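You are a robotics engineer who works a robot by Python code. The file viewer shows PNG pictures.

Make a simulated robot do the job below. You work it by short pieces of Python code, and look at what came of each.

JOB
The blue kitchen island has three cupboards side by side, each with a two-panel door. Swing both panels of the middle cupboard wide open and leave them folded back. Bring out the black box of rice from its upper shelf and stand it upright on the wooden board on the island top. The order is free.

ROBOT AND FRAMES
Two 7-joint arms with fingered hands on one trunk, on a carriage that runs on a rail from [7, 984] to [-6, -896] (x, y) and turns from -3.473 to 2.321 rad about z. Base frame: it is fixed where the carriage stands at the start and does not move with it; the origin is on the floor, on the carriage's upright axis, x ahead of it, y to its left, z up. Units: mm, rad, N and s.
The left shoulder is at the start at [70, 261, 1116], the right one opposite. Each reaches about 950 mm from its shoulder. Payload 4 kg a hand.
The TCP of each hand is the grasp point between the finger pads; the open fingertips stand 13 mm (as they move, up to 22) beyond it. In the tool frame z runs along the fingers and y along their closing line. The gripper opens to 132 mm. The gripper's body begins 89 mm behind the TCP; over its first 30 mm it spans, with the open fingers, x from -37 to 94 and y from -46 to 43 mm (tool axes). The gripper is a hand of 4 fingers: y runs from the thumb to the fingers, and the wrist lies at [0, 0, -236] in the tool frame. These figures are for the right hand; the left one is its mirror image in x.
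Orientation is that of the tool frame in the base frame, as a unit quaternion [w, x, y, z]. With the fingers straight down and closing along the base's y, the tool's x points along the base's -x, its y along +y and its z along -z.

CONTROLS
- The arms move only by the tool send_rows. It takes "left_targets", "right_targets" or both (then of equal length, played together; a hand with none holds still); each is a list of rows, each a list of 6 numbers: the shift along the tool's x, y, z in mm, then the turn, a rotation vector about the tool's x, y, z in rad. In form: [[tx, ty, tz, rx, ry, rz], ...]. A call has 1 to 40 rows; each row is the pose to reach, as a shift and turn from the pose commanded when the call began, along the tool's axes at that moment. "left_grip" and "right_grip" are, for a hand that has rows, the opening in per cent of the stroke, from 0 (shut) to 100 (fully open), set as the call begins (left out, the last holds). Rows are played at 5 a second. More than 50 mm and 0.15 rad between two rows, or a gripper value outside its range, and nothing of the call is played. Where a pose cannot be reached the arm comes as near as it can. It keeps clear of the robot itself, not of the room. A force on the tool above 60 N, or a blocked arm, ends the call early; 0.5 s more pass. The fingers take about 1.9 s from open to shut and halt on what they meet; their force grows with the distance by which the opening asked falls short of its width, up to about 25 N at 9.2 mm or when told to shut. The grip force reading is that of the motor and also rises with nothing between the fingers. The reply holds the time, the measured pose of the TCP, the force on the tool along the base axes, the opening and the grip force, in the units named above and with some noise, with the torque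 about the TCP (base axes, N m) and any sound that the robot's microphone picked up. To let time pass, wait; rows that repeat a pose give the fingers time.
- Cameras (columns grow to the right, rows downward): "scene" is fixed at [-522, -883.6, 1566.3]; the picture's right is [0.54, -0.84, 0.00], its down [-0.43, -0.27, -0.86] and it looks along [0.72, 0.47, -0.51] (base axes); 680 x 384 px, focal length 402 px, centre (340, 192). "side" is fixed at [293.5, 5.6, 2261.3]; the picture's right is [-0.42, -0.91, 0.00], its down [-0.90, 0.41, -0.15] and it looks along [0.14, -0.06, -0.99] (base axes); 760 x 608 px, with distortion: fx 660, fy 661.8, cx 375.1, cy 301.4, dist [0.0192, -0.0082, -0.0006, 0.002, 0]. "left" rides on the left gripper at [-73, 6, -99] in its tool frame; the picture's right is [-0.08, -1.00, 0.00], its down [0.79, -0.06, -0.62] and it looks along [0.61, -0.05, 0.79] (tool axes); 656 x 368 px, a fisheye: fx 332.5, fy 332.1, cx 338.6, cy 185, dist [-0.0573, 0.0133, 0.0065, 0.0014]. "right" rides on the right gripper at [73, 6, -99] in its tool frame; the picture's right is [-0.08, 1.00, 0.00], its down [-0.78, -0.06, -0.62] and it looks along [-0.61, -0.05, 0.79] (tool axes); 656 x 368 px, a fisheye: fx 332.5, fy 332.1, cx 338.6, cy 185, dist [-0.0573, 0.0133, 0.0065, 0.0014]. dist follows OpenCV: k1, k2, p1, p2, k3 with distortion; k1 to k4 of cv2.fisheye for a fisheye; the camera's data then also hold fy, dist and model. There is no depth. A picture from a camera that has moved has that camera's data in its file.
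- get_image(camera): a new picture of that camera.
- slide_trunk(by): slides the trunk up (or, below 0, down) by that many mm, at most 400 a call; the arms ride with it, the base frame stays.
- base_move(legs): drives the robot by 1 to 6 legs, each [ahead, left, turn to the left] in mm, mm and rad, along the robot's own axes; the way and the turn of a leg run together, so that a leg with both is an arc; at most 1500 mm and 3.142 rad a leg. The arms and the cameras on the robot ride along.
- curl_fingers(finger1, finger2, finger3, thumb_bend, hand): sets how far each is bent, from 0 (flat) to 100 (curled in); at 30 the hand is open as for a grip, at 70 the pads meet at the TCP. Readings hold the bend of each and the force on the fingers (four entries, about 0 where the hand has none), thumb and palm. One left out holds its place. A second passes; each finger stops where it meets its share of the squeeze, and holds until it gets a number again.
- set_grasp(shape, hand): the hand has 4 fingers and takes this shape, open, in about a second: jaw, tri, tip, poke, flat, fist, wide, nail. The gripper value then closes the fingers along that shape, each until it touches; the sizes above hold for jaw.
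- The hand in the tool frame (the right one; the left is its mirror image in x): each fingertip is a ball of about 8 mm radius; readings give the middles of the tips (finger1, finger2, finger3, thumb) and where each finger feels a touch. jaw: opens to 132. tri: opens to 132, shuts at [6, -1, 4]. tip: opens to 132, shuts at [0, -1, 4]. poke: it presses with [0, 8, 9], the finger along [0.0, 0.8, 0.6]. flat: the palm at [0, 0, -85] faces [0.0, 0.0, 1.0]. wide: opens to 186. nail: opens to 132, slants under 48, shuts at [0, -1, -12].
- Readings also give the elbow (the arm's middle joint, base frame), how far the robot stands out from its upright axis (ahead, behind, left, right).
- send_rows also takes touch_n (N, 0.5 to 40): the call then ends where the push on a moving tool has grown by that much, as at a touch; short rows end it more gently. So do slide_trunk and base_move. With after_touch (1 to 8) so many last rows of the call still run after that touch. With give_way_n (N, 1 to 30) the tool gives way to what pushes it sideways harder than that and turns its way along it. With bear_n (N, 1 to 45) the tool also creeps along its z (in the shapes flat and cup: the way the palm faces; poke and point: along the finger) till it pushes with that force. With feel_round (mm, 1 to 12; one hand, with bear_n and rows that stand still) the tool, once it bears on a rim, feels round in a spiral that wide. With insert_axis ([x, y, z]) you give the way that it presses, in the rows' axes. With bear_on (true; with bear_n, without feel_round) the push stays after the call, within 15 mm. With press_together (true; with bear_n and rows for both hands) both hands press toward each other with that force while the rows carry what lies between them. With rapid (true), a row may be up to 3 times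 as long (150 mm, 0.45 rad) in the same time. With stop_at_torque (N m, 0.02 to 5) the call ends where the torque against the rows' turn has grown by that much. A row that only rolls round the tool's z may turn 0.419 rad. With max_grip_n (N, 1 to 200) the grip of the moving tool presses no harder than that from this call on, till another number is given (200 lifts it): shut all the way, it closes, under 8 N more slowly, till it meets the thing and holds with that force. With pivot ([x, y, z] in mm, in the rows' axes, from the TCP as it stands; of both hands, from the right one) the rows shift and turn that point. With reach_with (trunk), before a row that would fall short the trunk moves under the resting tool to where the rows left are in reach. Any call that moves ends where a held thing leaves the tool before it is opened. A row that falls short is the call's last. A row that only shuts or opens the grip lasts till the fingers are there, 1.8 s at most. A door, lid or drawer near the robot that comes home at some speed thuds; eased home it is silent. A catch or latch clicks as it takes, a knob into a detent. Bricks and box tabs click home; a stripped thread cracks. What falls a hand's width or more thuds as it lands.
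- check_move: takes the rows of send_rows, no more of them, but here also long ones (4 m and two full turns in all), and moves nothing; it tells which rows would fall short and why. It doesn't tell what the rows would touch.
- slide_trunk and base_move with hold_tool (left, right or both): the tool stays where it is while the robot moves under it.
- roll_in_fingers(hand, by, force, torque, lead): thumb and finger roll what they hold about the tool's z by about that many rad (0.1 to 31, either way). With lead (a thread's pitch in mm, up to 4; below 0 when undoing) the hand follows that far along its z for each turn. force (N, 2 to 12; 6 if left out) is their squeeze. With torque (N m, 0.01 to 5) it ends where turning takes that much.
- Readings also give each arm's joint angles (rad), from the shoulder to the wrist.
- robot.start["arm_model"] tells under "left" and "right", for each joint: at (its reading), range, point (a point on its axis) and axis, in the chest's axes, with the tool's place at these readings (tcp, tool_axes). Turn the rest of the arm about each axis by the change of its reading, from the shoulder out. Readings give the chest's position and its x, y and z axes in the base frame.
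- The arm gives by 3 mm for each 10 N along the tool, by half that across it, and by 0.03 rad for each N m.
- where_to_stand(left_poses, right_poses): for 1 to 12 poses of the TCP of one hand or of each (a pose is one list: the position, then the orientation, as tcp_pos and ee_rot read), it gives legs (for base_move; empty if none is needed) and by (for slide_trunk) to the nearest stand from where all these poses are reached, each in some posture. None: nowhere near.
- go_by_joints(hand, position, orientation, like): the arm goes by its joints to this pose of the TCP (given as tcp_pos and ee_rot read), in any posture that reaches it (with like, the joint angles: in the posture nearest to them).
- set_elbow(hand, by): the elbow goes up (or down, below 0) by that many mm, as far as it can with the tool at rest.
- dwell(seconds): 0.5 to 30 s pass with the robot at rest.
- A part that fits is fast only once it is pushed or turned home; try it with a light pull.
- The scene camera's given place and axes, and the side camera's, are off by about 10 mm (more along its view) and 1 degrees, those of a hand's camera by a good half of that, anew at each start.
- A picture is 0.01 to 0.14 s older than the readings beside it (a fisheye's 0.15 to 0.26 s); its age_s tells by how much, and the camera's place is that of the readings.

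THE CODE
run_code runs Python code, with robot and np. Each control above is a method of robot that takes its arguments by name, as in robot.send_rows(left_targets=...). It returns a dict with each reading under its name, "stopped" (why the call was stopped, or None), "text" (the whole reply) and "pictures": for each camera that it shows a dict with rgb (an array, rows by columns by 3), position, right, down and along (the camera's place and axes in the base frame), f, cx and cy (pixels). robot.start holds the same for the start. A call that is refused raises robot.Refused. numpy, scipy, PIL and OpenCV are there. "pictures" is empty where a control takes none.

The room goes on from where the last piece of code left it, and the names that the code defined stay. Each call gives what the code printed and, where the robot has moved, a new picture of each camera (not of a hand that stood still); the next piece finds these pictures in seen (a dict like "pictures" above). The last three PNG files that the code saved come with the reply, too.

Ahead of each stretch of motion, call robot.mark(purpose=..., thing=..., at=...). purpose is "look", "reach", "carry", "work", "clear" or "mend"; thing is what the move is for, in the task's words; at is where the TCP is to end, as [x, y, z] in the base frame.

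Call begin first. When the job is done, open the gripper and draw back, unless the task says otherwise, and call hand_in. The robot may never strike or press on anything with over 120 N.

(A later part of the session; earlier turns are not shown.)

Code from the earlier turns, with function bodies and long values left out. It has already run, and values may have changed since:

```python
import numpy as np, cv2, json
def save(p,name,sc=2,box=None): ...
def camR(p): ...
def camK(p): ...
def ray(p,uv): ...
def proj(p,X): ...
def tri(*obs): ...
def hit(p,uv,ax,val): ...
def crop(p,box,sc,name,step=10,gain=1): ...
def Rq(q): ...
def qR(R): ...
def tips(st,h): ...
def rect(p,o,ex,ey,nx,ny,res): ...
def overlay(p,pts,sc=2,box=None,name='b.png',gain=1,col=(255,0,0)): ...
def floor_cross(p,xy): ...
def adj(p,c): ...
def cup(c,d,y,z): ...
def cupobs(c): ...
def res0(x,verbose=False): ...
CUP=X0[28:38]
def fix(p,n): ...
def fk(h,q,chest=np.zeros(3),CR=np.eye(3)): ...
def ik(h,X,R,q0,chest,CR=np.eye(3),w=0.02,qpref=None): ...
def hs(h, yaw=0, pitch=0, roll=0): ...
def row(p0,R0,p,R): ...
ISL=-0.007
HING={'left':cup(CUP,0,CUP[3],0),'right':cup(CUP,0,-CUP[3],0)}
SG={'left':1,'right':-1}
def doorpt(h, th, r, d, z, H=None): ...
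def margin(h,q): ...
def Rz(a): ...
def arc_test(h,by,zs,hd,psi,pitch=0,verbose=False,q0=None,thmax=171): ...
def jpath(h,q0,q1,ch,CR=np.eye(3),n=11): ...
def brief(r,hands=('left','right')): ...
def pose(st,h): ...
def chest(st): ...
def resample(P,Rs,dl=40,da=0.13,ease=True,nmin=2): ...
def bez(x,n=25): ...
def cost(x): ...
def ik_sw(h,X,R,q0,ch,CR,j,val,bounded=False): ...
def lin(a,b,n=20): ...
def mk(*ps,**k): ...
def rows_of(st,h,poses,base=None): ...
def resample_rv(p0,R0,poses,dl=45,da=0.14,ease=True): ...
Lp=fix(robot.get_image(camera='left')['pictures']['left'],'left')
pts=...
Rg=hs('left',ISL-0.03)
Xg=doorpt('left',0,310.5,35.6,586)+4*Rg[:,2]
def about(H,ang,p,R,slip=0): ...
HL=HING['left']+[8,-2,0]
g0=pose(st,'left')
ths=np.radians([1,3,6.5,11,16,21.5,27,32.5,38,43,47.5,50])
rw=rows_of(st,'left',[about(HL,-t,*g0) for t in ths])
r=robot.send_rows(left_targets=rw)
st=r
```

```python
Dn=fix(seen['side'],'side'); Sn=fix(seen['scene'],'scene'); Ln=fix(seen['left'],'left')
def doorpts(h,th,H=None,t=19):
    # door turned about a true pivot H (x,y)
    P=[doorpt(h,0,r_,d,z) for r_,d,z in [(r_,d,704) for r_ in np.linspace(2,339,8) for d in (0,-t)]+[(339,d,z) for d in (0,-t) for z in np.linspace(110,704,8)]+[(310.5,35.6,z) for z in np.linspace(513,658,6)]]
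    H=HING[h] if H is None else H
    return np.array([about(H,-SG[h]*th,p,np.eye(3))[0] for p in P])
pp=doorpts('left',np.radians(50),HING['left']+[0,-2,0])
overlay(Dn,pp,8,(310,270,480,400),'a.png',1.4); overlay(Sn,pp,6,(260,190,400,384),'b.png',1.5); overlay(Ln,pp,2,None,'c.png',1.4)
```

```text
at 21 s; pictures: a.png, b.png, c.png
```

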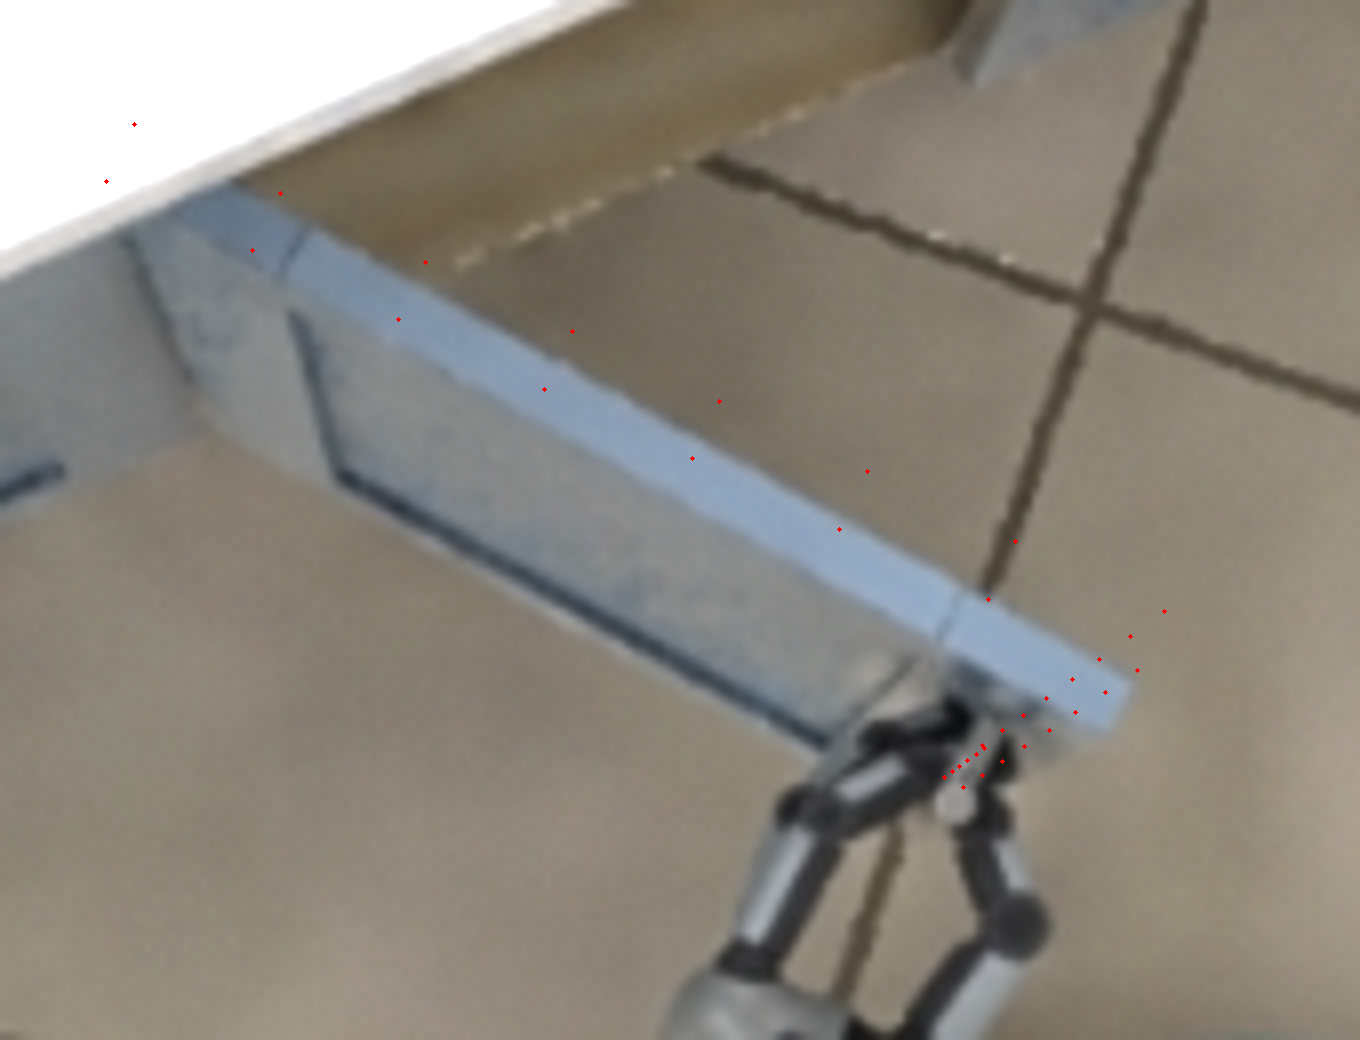

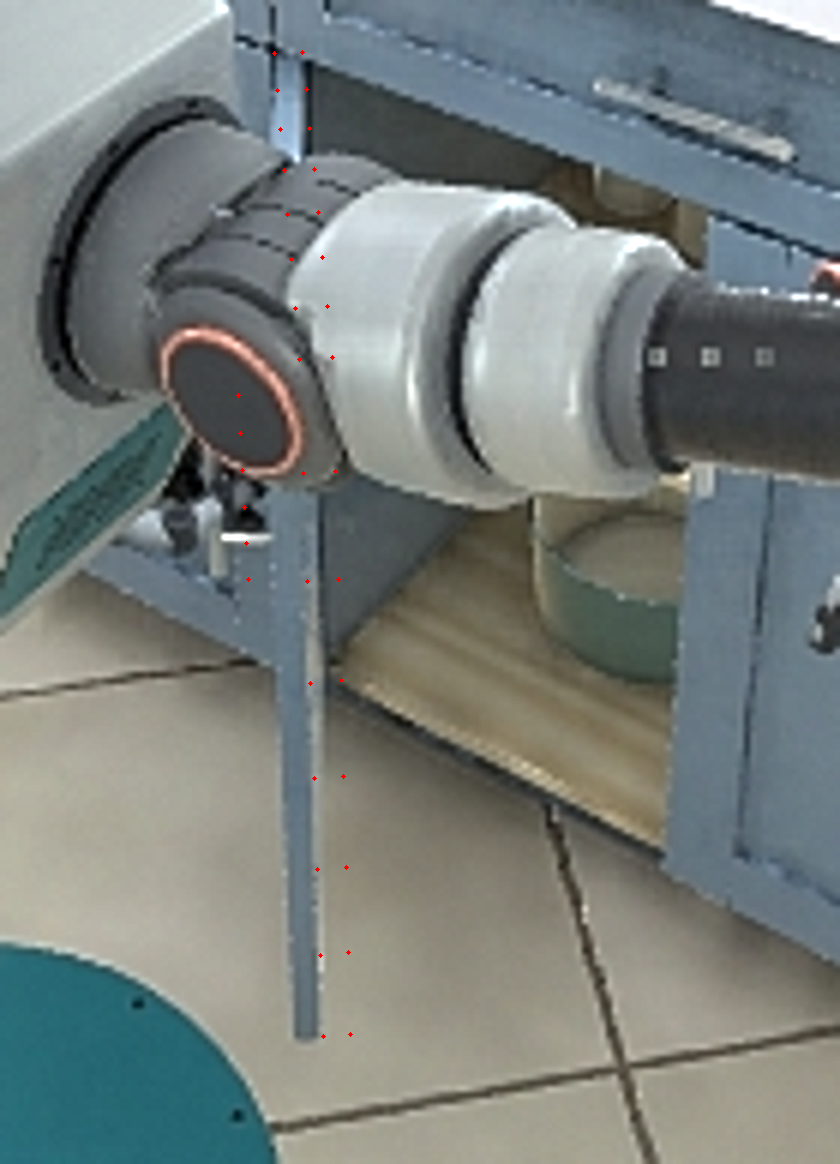

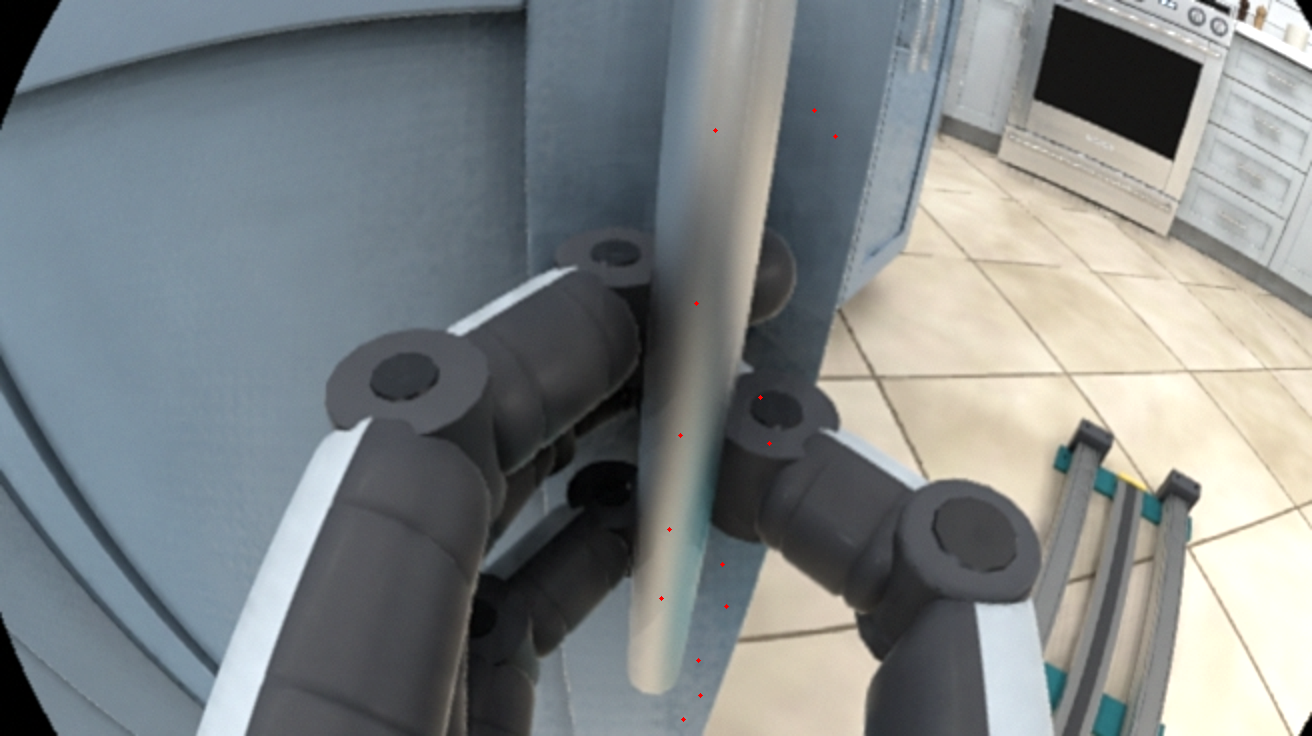

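```python
def cv(u,v,box,sc): return np.array([u/sc-.5+box[0],v/sc-.5+box[1]])
bx=(310,270)
A=hit(Dn,cv(1108,735,bx,8),2,704); B=hit(Dn,cv(1135,685,bx,8),2,704); C=hit(Dn,cv(175,218,bx,8),2,704); E=hit(Dn,cv(235,182,bx,8),2,704); Hb=hit(Dn,cv(955,803,bx,8),2,658)
print(A,B,C,E,Hb,np.linalg.norm(A-B))
th=np.mean([np.arctan2(C[0]-A[0],C[1]-A[1]),np.arctan2(E[0]-B[0],E[1]-B[1])])+ISL; print(np.degrees(th))
def pivot(P0_,P1_,ang):
    Q=Rz(ang)[:2,:2]; return np.linalg.solve(np.eye(2)-Q,P1_[:2]-Q@P0_[:2])
print(pivot(doorpt('left',0,339,0,0),A,-th),pivot(doorpt('left',0,310.5,35.6,0),Hb,-th),HING['left'])
p,R=pose(st,'left'); print('bar in tool',R.T@(Hb-p))
```

```text
[ 317.1 -201.   704. ] [ 326.9 -214.6  704. ] [571.5 -16.2 704. ] [573.8 -36.9 704. ] [ 318.7 -156.4  658. ] 16.76305461424018
53.72957245805759
[589.008  -3.052] [587.755  -2.899] [590.113  -0.387   0.   ]
bar in tool [-72.465  -2.743 -20.453]
at 21 s; pictures: none, as the robot has not moved
```

```python
HL=np.array([588.7,-2.8,0]); th0=np.radians(53.7)
p0_,R0_=pose(st,'left'); bar_t=np.array([0,-2.0,-20.0]); bar0=p0_+R0_@bar_t
bar0=bar0+ (bar0-HL)*[1,1,0]/np.linalg.norm((bar0-HL)[:2])*2.5
yaw0=np.arctan2(R0_[1,2],R0_[0,2]); print(np.degrees(yaw0))
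def hookpose(thdeg,lagdeg):
    d=np.radians(thdeg)-th0
    b,_=about(HL,-d,bar0,np.eye(3)); R=hs('left',yaw0-d+np.radians(lagdeg))
    return b-R@bar_t,R
for k in (0.4,0.6,0.8):
    lag=lambda t:max(0,(t-70)*k)
    T=list(range(60,166,5))
    print(k,robot.check_move(left_targets=rows_of(st,'left',[hookpose(t,lag(t)) for t in T]))['text'].split('\n')[0][:200])
print(list(enumerate(T,1)))
```

```text
-52.26187114459053
0.4 left hand would fall short: row 18, 19, 20, 21, 22 (row 18: joint 3, 6 at its end (1 is at the shoulder); short by 29.0 mm and 0.052 rad; no clear posture reaches the last pose from here; with reach_w
0.6 left hand would fall short: row 19, 20, 21, 22 (row 19: joint 6 at its end (1 is at the shoulder); short by 20.0 mm and 0.035 rad; no clear posture reaches the last pose from here; with reach_with the
0.8 left hand would fall short: row 21, 22 (row 21: joint 3, 6 at its end (1 is at the shoulder); short by 19.0 mm and 0.017 rad; the last pose is in reach with the trunk moved by -100.0 mm; with reach_wi
[(1, 60), (2, 65), (3, 70), (4, 75), (5, 80), (6, 85), (7, 90), (8, 95), (9, 100), (10, 105), (11, 110), (12, 115), (13, 120), (14, 125), (15, 130), (16, 135), (17, 140), (18, 145), (19, 150), (20, 155), (21, 160), (22, 165)]
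at 21 s; pictures: scene, side
```

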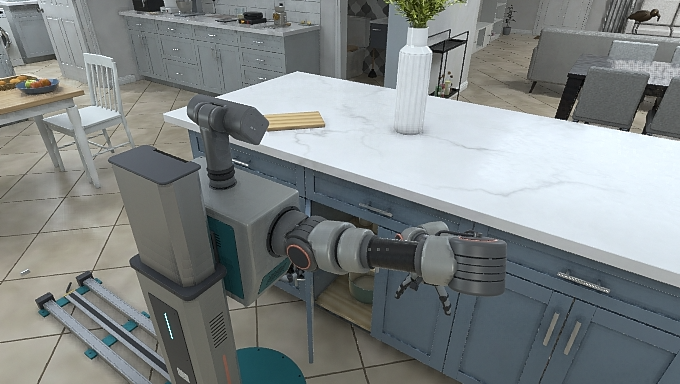

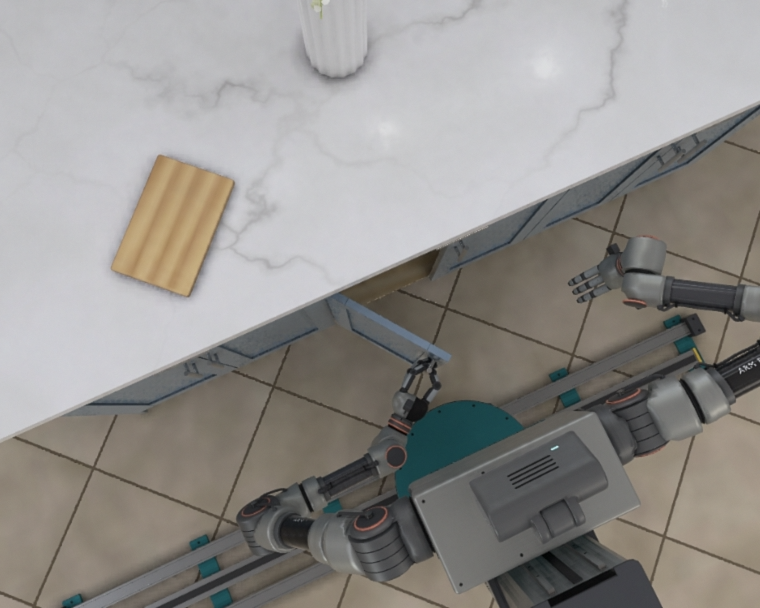

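```python
lag=lambda t:max(0,(t-68)*0.65)
rw=rows_of(st,'left',[hookpose(t,lag(t)) for t in (56,60.5,66,71.5,77,82,86)])
r=robot.send_rows(left_targets=rw); brief(r,('left',)); st=r; print(r['left_fingertips'])
if r['stopped'] is None and np.linalg.norm(r['left_force'])<15:
    rw=rows_of(st,'left',[hookpose(t,lag(t)) for t in np.arange(88,130.1,2)])
    r=robot.send_rows(left_targets=rw,touch_n=10); brief(r,('left',)); st=r; print(r['left_fingertips'])
```

```text
t 23.1 stopped None base [0.7, -168.7, -0.01] chest [-2.5, -169.6, 989.9]
left p [286.5, -4.8, 587.6] z [ 0.294 -0.956  0.003] y [ 0.956  0.294 -0.001] F [-5.7, 0.2, 0.1] T [0.04, 0.02, 0.16] open 0.2 gf 25.2 
   q [0.6, 1.204, -2.019, 2.089, 0.674, 0.784, 1.253] el [151.2, 427.7, 852.2] ff [1.0, 0.1, 0.9, 0.0, 5.9, 0.0]
["left joints allow a turn about the tool's z of: [5.76, -1.92]"]
[[-23.1, -10.4, -1.0], [0.4, 8.4, 6.8], [23.4, -10.2, -0.6], [0.1, -0.4, -1.6]]
t 27.1 stopped stopped in row 8 (left hand): the force on the tool changed by as much as was asked; the commanded pose now lies on the row's line, as far along as the tool got base [0.7, -168.6, -0.01] chest [-2.4, -170.1, 989.9]
left p [295.3, 63.6, 584.9] z [ 0.208 -0.978 -0.002] y [0.978 0.208 0.005] F [-1.6, -2.9, 1.2] T [0.02, 0.03, 0.03] open 0.2 gf 25.4 
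   q [0.693, 1.278, -2.075, 1.906, 0.429, 0.972, 1.532] el [146.7, 441.5, 876.3] ff [1.6, 0.0, 1.4, 0.0, 3.9, 0.0]
["left joints allow a turn about the tool's z of: [5.76, -1.571]", "stopped in row 8 (left hand): the force on the tool changed by as much as was asked; the commanded pose now lies on the row's line, as far along as the tool got"]
[[-23.1, -8.9, -0.7], [0.8, 8.4, 8.2], [23.4, -10.2, -0.6], [0.1, 1.0, -1.0]]
at 27 s; pictures: scene, left, side
```

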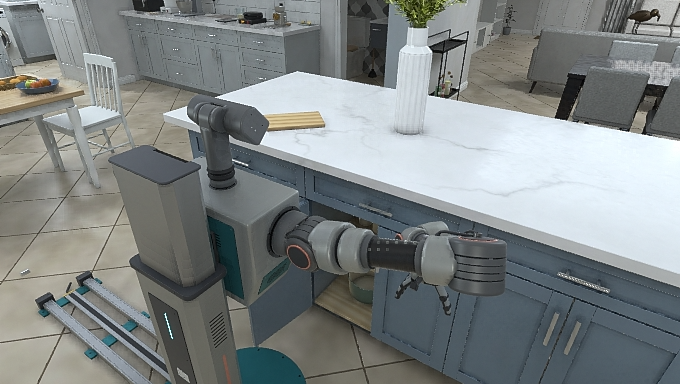

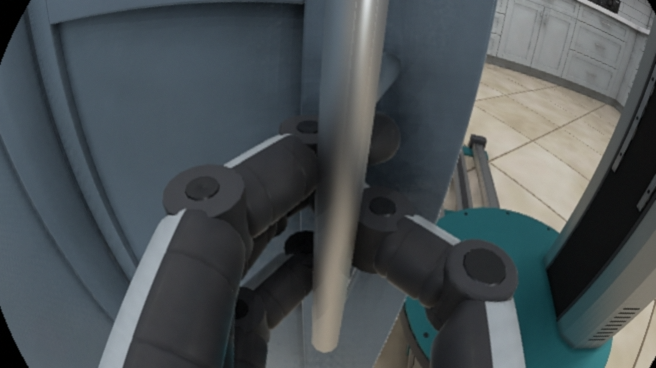

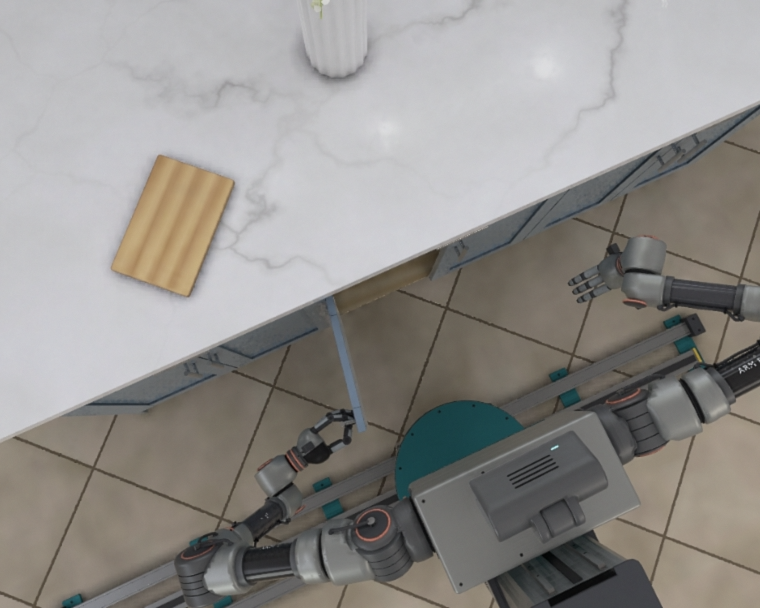

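```python
Dn=fix(seen['side'],'side'); Sn=fix(seen['scene'],'scene'); Ln=fix(seen['left'],'left')
crop(Dn,(290,280,420,450),6,'a.png',gain=1.4)
p,R=pose(st,'left'); b=p+R@bar_t; v0=bar0-HL; v=b-HL
print('commanded door angle by hand',np.degrees(th0+np.arctan2(v0[1],v0[0])%(2*np.pi)-np.arctan2(v[1],v[0])%(2*np.pi)))
pp=doorpts('left',np.radians(100),HL,17)
overlay(Dn,pp,6,(290,280,420,450),'b.png',1.4); overlay(Sn,pp,6,(220,190,400,384),'c.png',1.5)
```

```text
commanded door angle by hand 99.27698195865614
at 27 s; pictures: a.png, b.png, c.png
```

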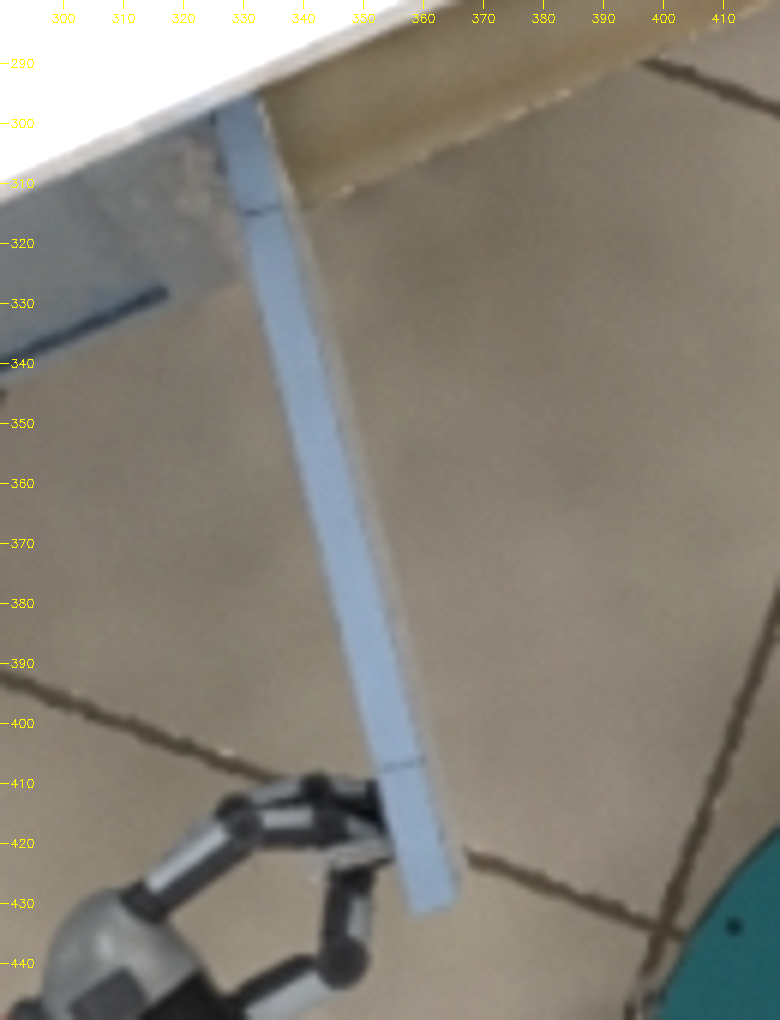

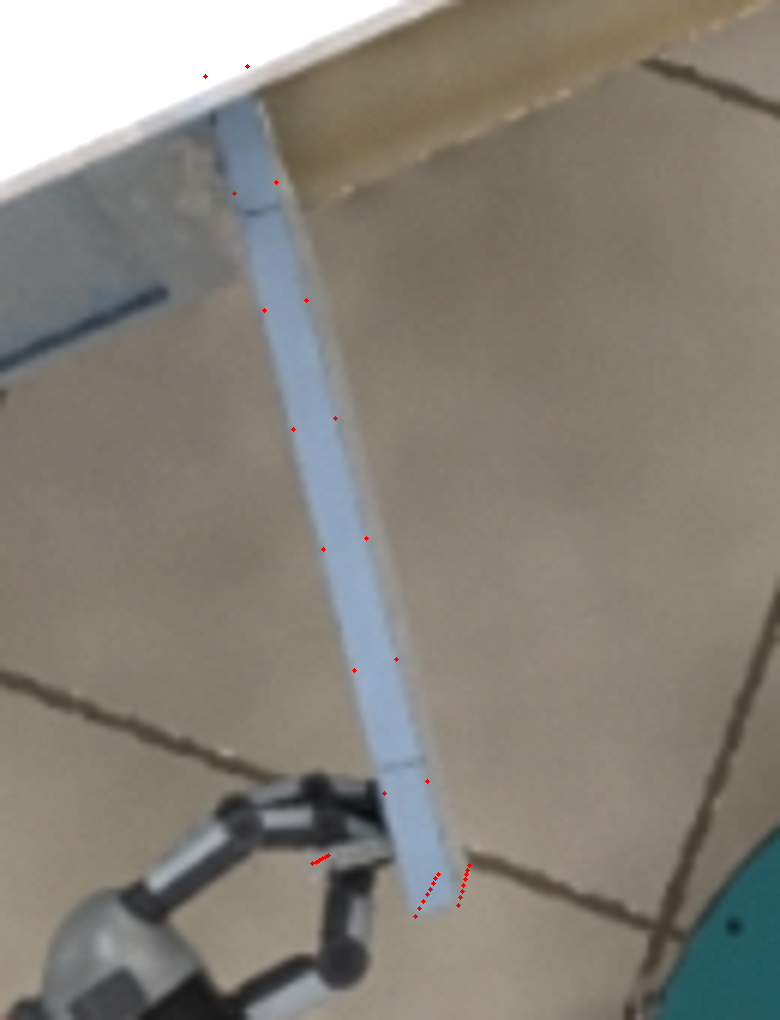

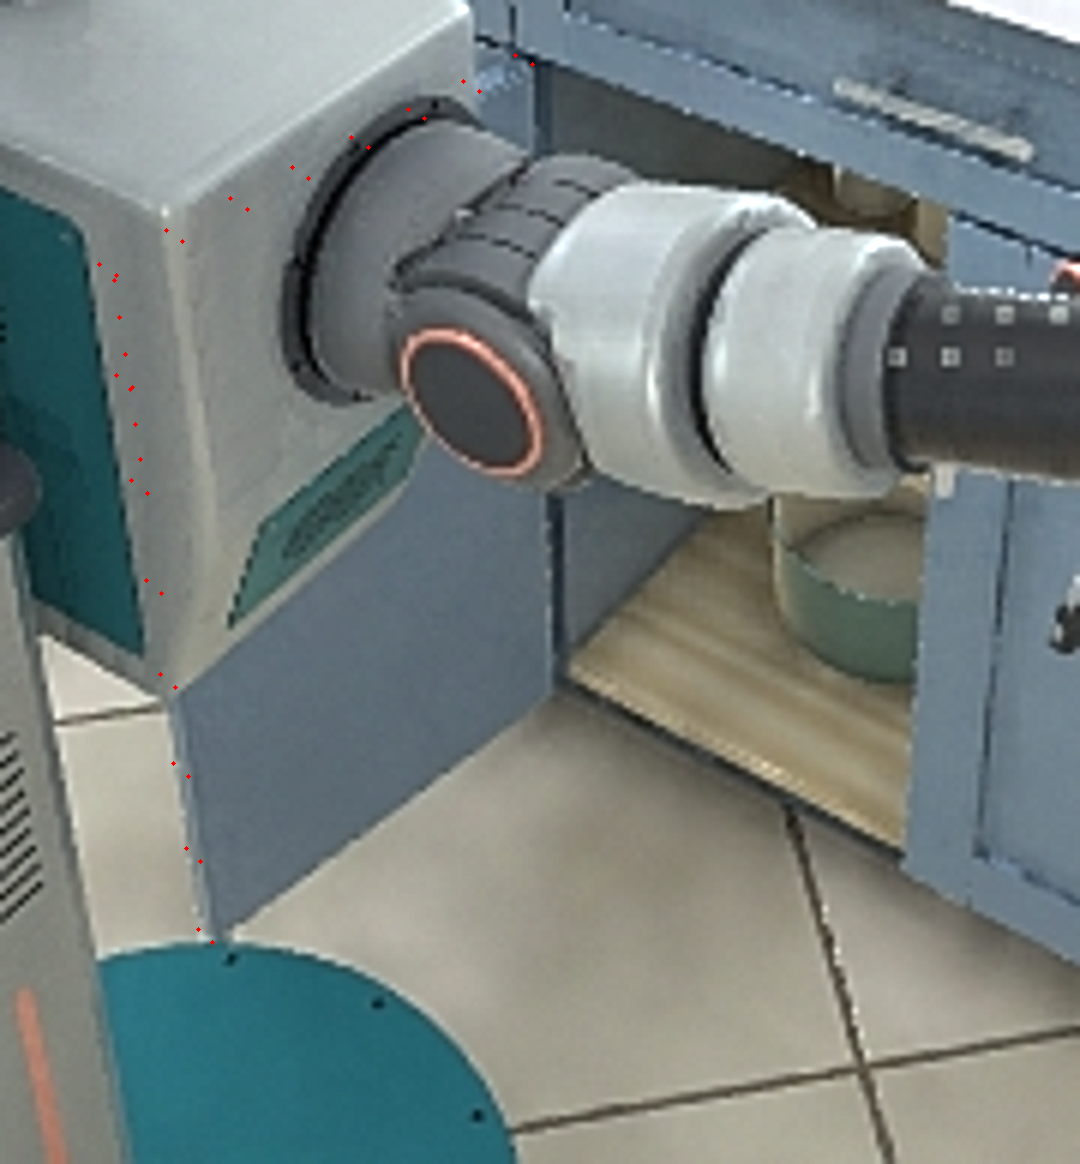

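```python
rw=rows_of(st,'left',[about(HL,-np.radians(t),*pose(st,'left')) for t in (1,2,3,4)])
r=robot.send_rows(left_targets=rw,touch_n=12); brief(r,('left',)); st=r; print(r['left_fingertips'])
Dn=fix(robot.get_image(camera='side')['pictures']['side'],'side')
overlay(Dn,pp,6,(290,280,420,450),'b.png',1.4)
```

```text
t 28.3 stopped stopped in row 3 (left hand): the force on the tool changed by as much as was asked; the commanded pose now lies on the row's line, as far along as the tool got base [0.7, -168.6, -0.01] chest [-0.4, -170.8, 989.7]
left p [295.9, 64.7, 586.1] z [ 0.18  -0.984 -0.001] y [0.984 0.18  0.005] F [-2.9, -4.6, 0.8] T [0.02, 0.01, 0.04] open 0.2 gf 24.6 
   q [0.703, 1.272, -2.077, 1.885, 0.394, 0.99, 1.567] el [147.8, 441.5, 876.8] ff [1.9, 0.1, 1.6, 0.0, 6.3, 0.1]
["left joints allow a turn about the tool's z of: [5.76, -1.571]", "stopped in row 3 (left hand): the force on the tool changed by as much as was asked; the commanded pose now lies on the row's line, as far along as the tool got"]
[[-23.1, -8.9, 0.1], [0.8, 8.4, 8.2], [23.3, -8.9, 0.0], [-0.5, -0.3, -0.9]]
at 28 s; pictures: scene, left, side, b.png
```

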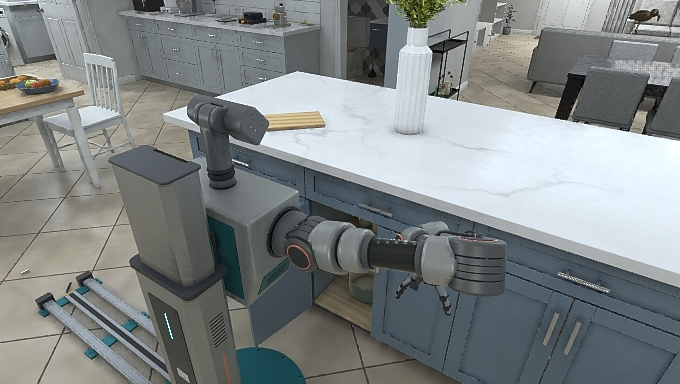

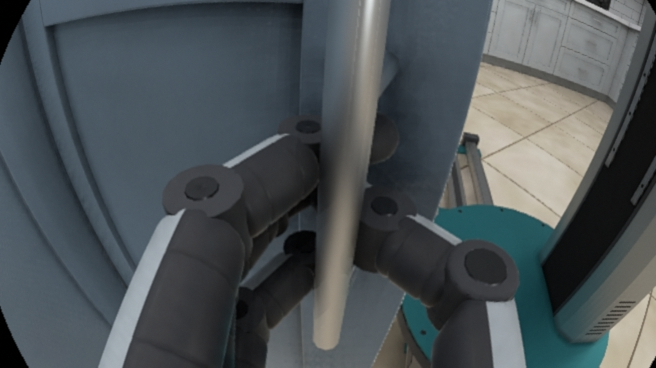

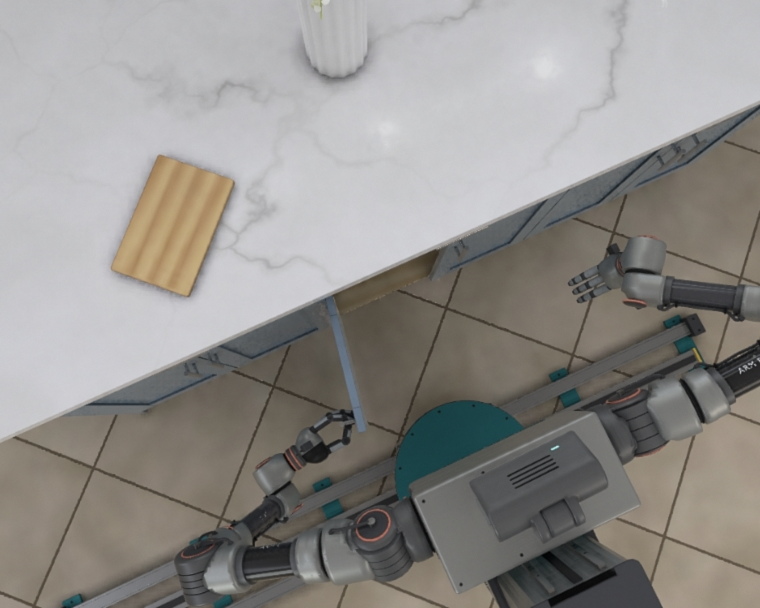

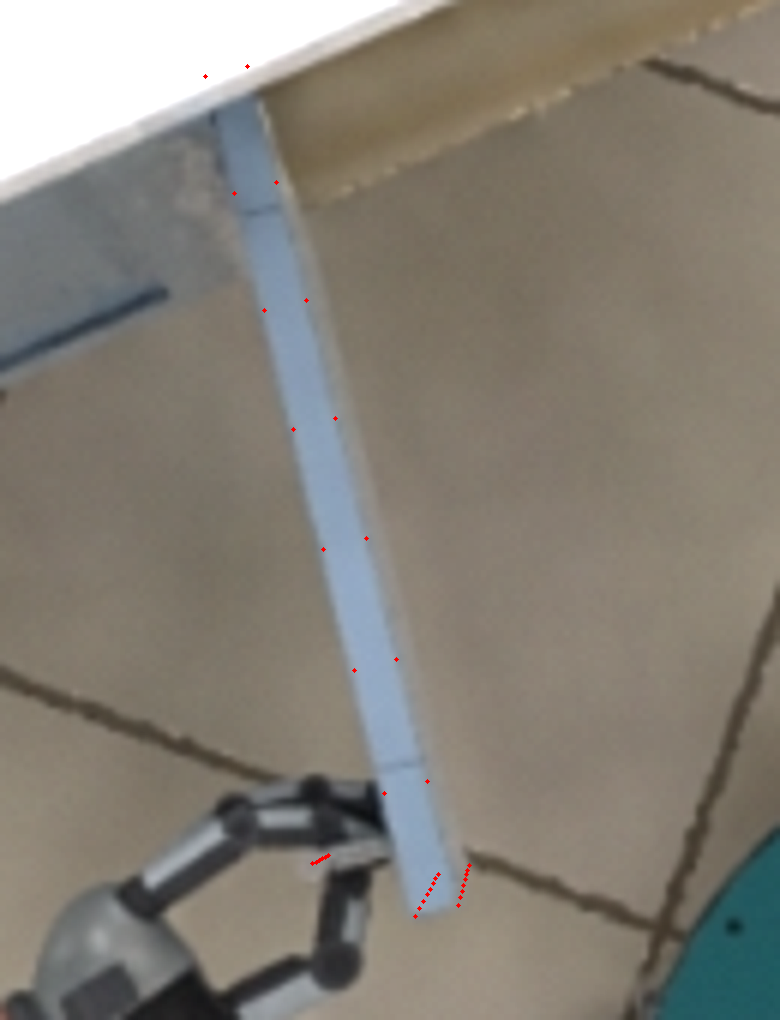

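```python
ch,CR=chest(st); q0=np.array(st['right_joint angles'])
HR=cup(CUP,1.4,-CUP[3]+2.4,0); print(HR)
Rpre=hs('right',ISL); barR=doorpt('right',0,310.5,35.6,587); Xpre=barR-75*Rpre[:,2]
q1,e=ik('right',Xpre,Rpre,np.array([-0.3,0.5,-0.7,1.9,1.4,0.4,0.2]),ch,CR,w=0.01); print(q1,e,fk('right',q1,ch,CR)[2][3])
jpath('right',q0,q1,ch,CR)
def hookR(t,lagd,bt=np.array([0,0,-14.])):
    b,_=about(HR,np.radians(t),barR,np.eye(3)); R=hs('right',ISL+np.radians(t-lagd)); return b-R@bt,R
lagR=lambda t:max(0,(t-45)*0.65)
t=np.linspace(0,1,41)[:,None]; Q=q0*(1-t)+q1*t; F=[fk('right',q,ch,CR) for q in Q]
PR=[(f[0],f[1]) for f in F[2::2]]
arcR=[hookR(t,lagR(t)) for t in list(range(0,101,10))+[103]]
print(robot.check_move(right_targets=rows_of(st,'right',PR+arcR))['text'].split('\n')[0])
```

```text
[ 584.063 -678.884    0.   ]
[-0.341  0.45  -0.54   2.175  1.842  0.686 -0.117] 0.011406818685703207 [ -21.838 -578.893  657.514]
0.0 tcp [ 342. -631.  686.] z [ 0. -0. -1.] wr [ 342. -631.  923.] el [  86. -793. 1085.]
0.1 tcp [ 357. -561.  653.] z [ 0.05  0.28 -0.96] wr [ 345. -627.  879.] el [  92. -803. 1032.]
0.2 tcp [ 373. -494.  636.] z [ 0.13  0.52 -0.84] wr [ 344. -618.  835.] el [  93. -805.  978.]
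0.3 tcp [ 392. -436.  634.] z [ 0.22  0.71 -0.67] wr [ 339. -603.  792.] el [  90. -800.  924.]
0.4 tcp [ 412. -391.  640.] z [ 0.34  0.82 -0.47] wr [ 332. -583.  750.] el [  82. -787.  872.]
0.5 tcp [ 434. -361.  649.] z [ 0.48  0.84 -0.26] wr [ 321. -558.  711.] el [  71. -767.  823.]
0.6 tcp [ 455. -345.  655.] z [ 0.63  0.77 -0.09] wr [ 307. -528.  675.] el [  56. -740.  778.]
0.7 tcp [ 473. -343.  654.] z [0.77 0.64 0.04] wr [ 292. -494.  644.] el [  39. -708.  738.]
0.8 tcp [ 485. -350.  643.] z [0.89 0.45 0.1 ] wr [ 275. -455.  619.] el [  19. -669.  704.]
0.9 tcp [ 487. -361.  620.] z [0.97 0.22 0.09] wr [ 257. -413.  600.] el [  -1. -626.  677.]
1.0 tcp [ 477. -370.  587.] z [ 1.   -0.01  0.  ] wr [ 241. -368.  587.] el [ -22. -579.  658.]
every row is in reach
at 28 s; pictures: scene, side
```

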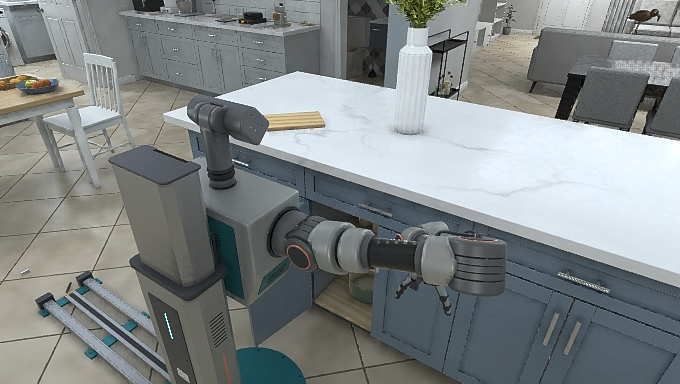

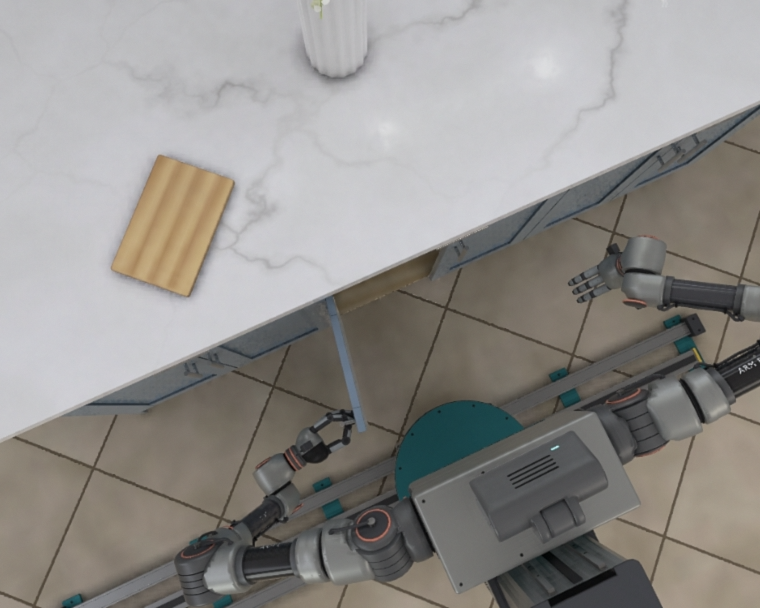

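```python
t=np.linspace(0,1,61)[:,None]; Q=q0*(1-t)+q1*t; F=[fk('right',q,ch,CR) for q in Q]
rwR=resample_rv(*pose(st,'right'),[(f[0],f[1]) for f in F[1:]],da=0.145)
d=[0,1.5,5,12,26,48,74,96,110]
rwL=[[0,0,-x,0,0,0] for x in d]; rwL+= [rwL[-1]]*(len(rwR)-len(rwL))
print(len(rwR)); c=robot.check_move(left_targets=rwL,right_targets=rwR)['text'].split('\n')[0]; print(c)
if c.startswith('every'):
    robot.mark(purpose='reach',thing='right panel of the middle cupboard door',at=[556,-371,587])
    r=robot.send_rows(left_targets=rwL,right_targets=rwR,left_grip=27,right_grip=32); brief(r); st=r
```

```text
24
every row is in reach
t 34.4 stopped None base [0.7, -168.7, -0.01] chest [-0.0, -170.6, 989.4]
left p [276.9, 176.5, 585.2] z [ 0.181 -0.983 -0.002] y [0.983 0.181 0.004] F [-0.9, -0.2, 0.6] T [0.01, -0.01, -0.01] open 35.3 gf 0.1 
   q [0.679, 1.379, -2.091, 1.662, 0.291, 1.29, 1.656] el [124.7, 448.6, 903.5] ff [0.1, 0.0, 0.0, 0.0, 0.1, 0.0]
right p [479.5, -371.1, 586.2] z [ 1.    -0.006 -0.003] y [-0.006 -1.    -0.003] F [0.0, 0.7, 0.7] T [-0.02, 0.05, -0.01] open 43.2 gf 0.0 
   q [-0.478, 0.164, -0.248, 2.166, 1.899, 0.312, -0.311] el [-76.4, -484.5, 650.0] ff [0.1, 0.0, 0.0, 0.1, 0.0, 0.0]
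["left joints allow a turn about the tool's z of: [4.712, -1.396]", "right joints allow a turn about the tool's z of: [4.189, -2.967]"]
at 34 s; pictures: scene, right, left, side
```

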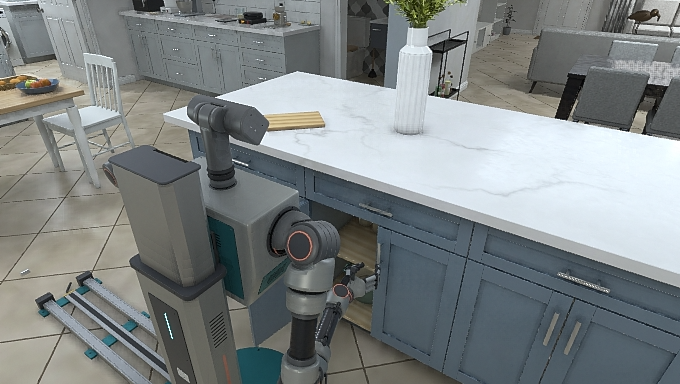

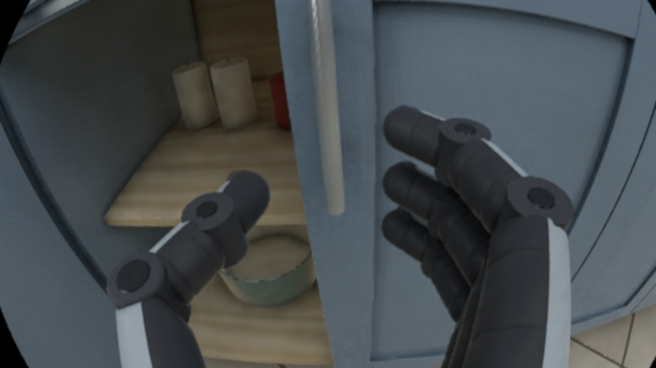

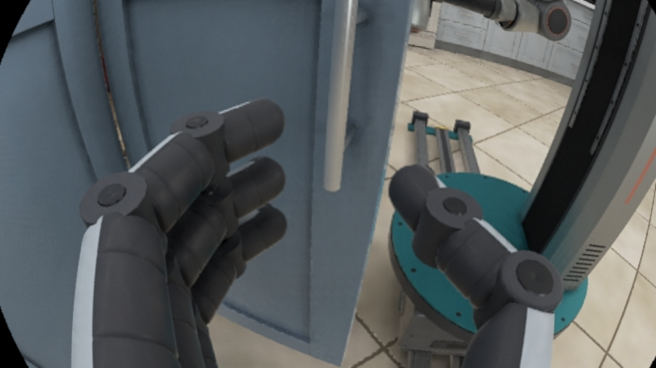

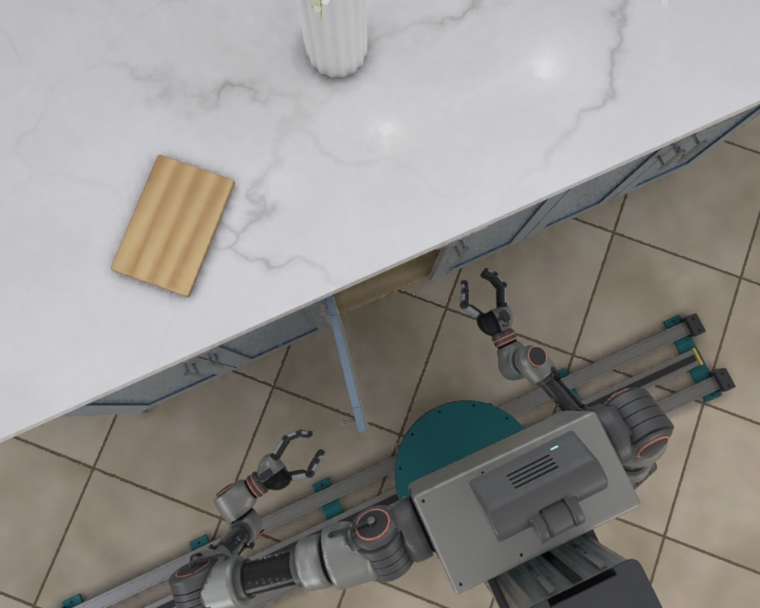

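```python
V1=fix(seen['right'],'right'); Dn=fix(seen['side'],'side'); S1=fix(seen['scene'],'scene')
pts=[doorpt('right',0,310.5,35.6,z) for z in np.linspace(513,658.4,12)]+[doorpt('right',0,339,0,z) for z in np.linspace(110,700,20)]+list(tips(st,'right'))
overlay(V1,np.array(pts),2.5,None,'a.png',1.6)
overlay(Dn,pp,6,(290,280,420,450),'b.png',1.4)
arcR=[hookR(t,lagR(t)) for t in list(range(0,101,5))+[103]]
print(robot.check_move(right_targets=rows_of(st,'right',arcR))['text'].split('\n')[0])
```

```text
every row is in reach
at 34 s; pictures: scene, side, a.png, b.png
```

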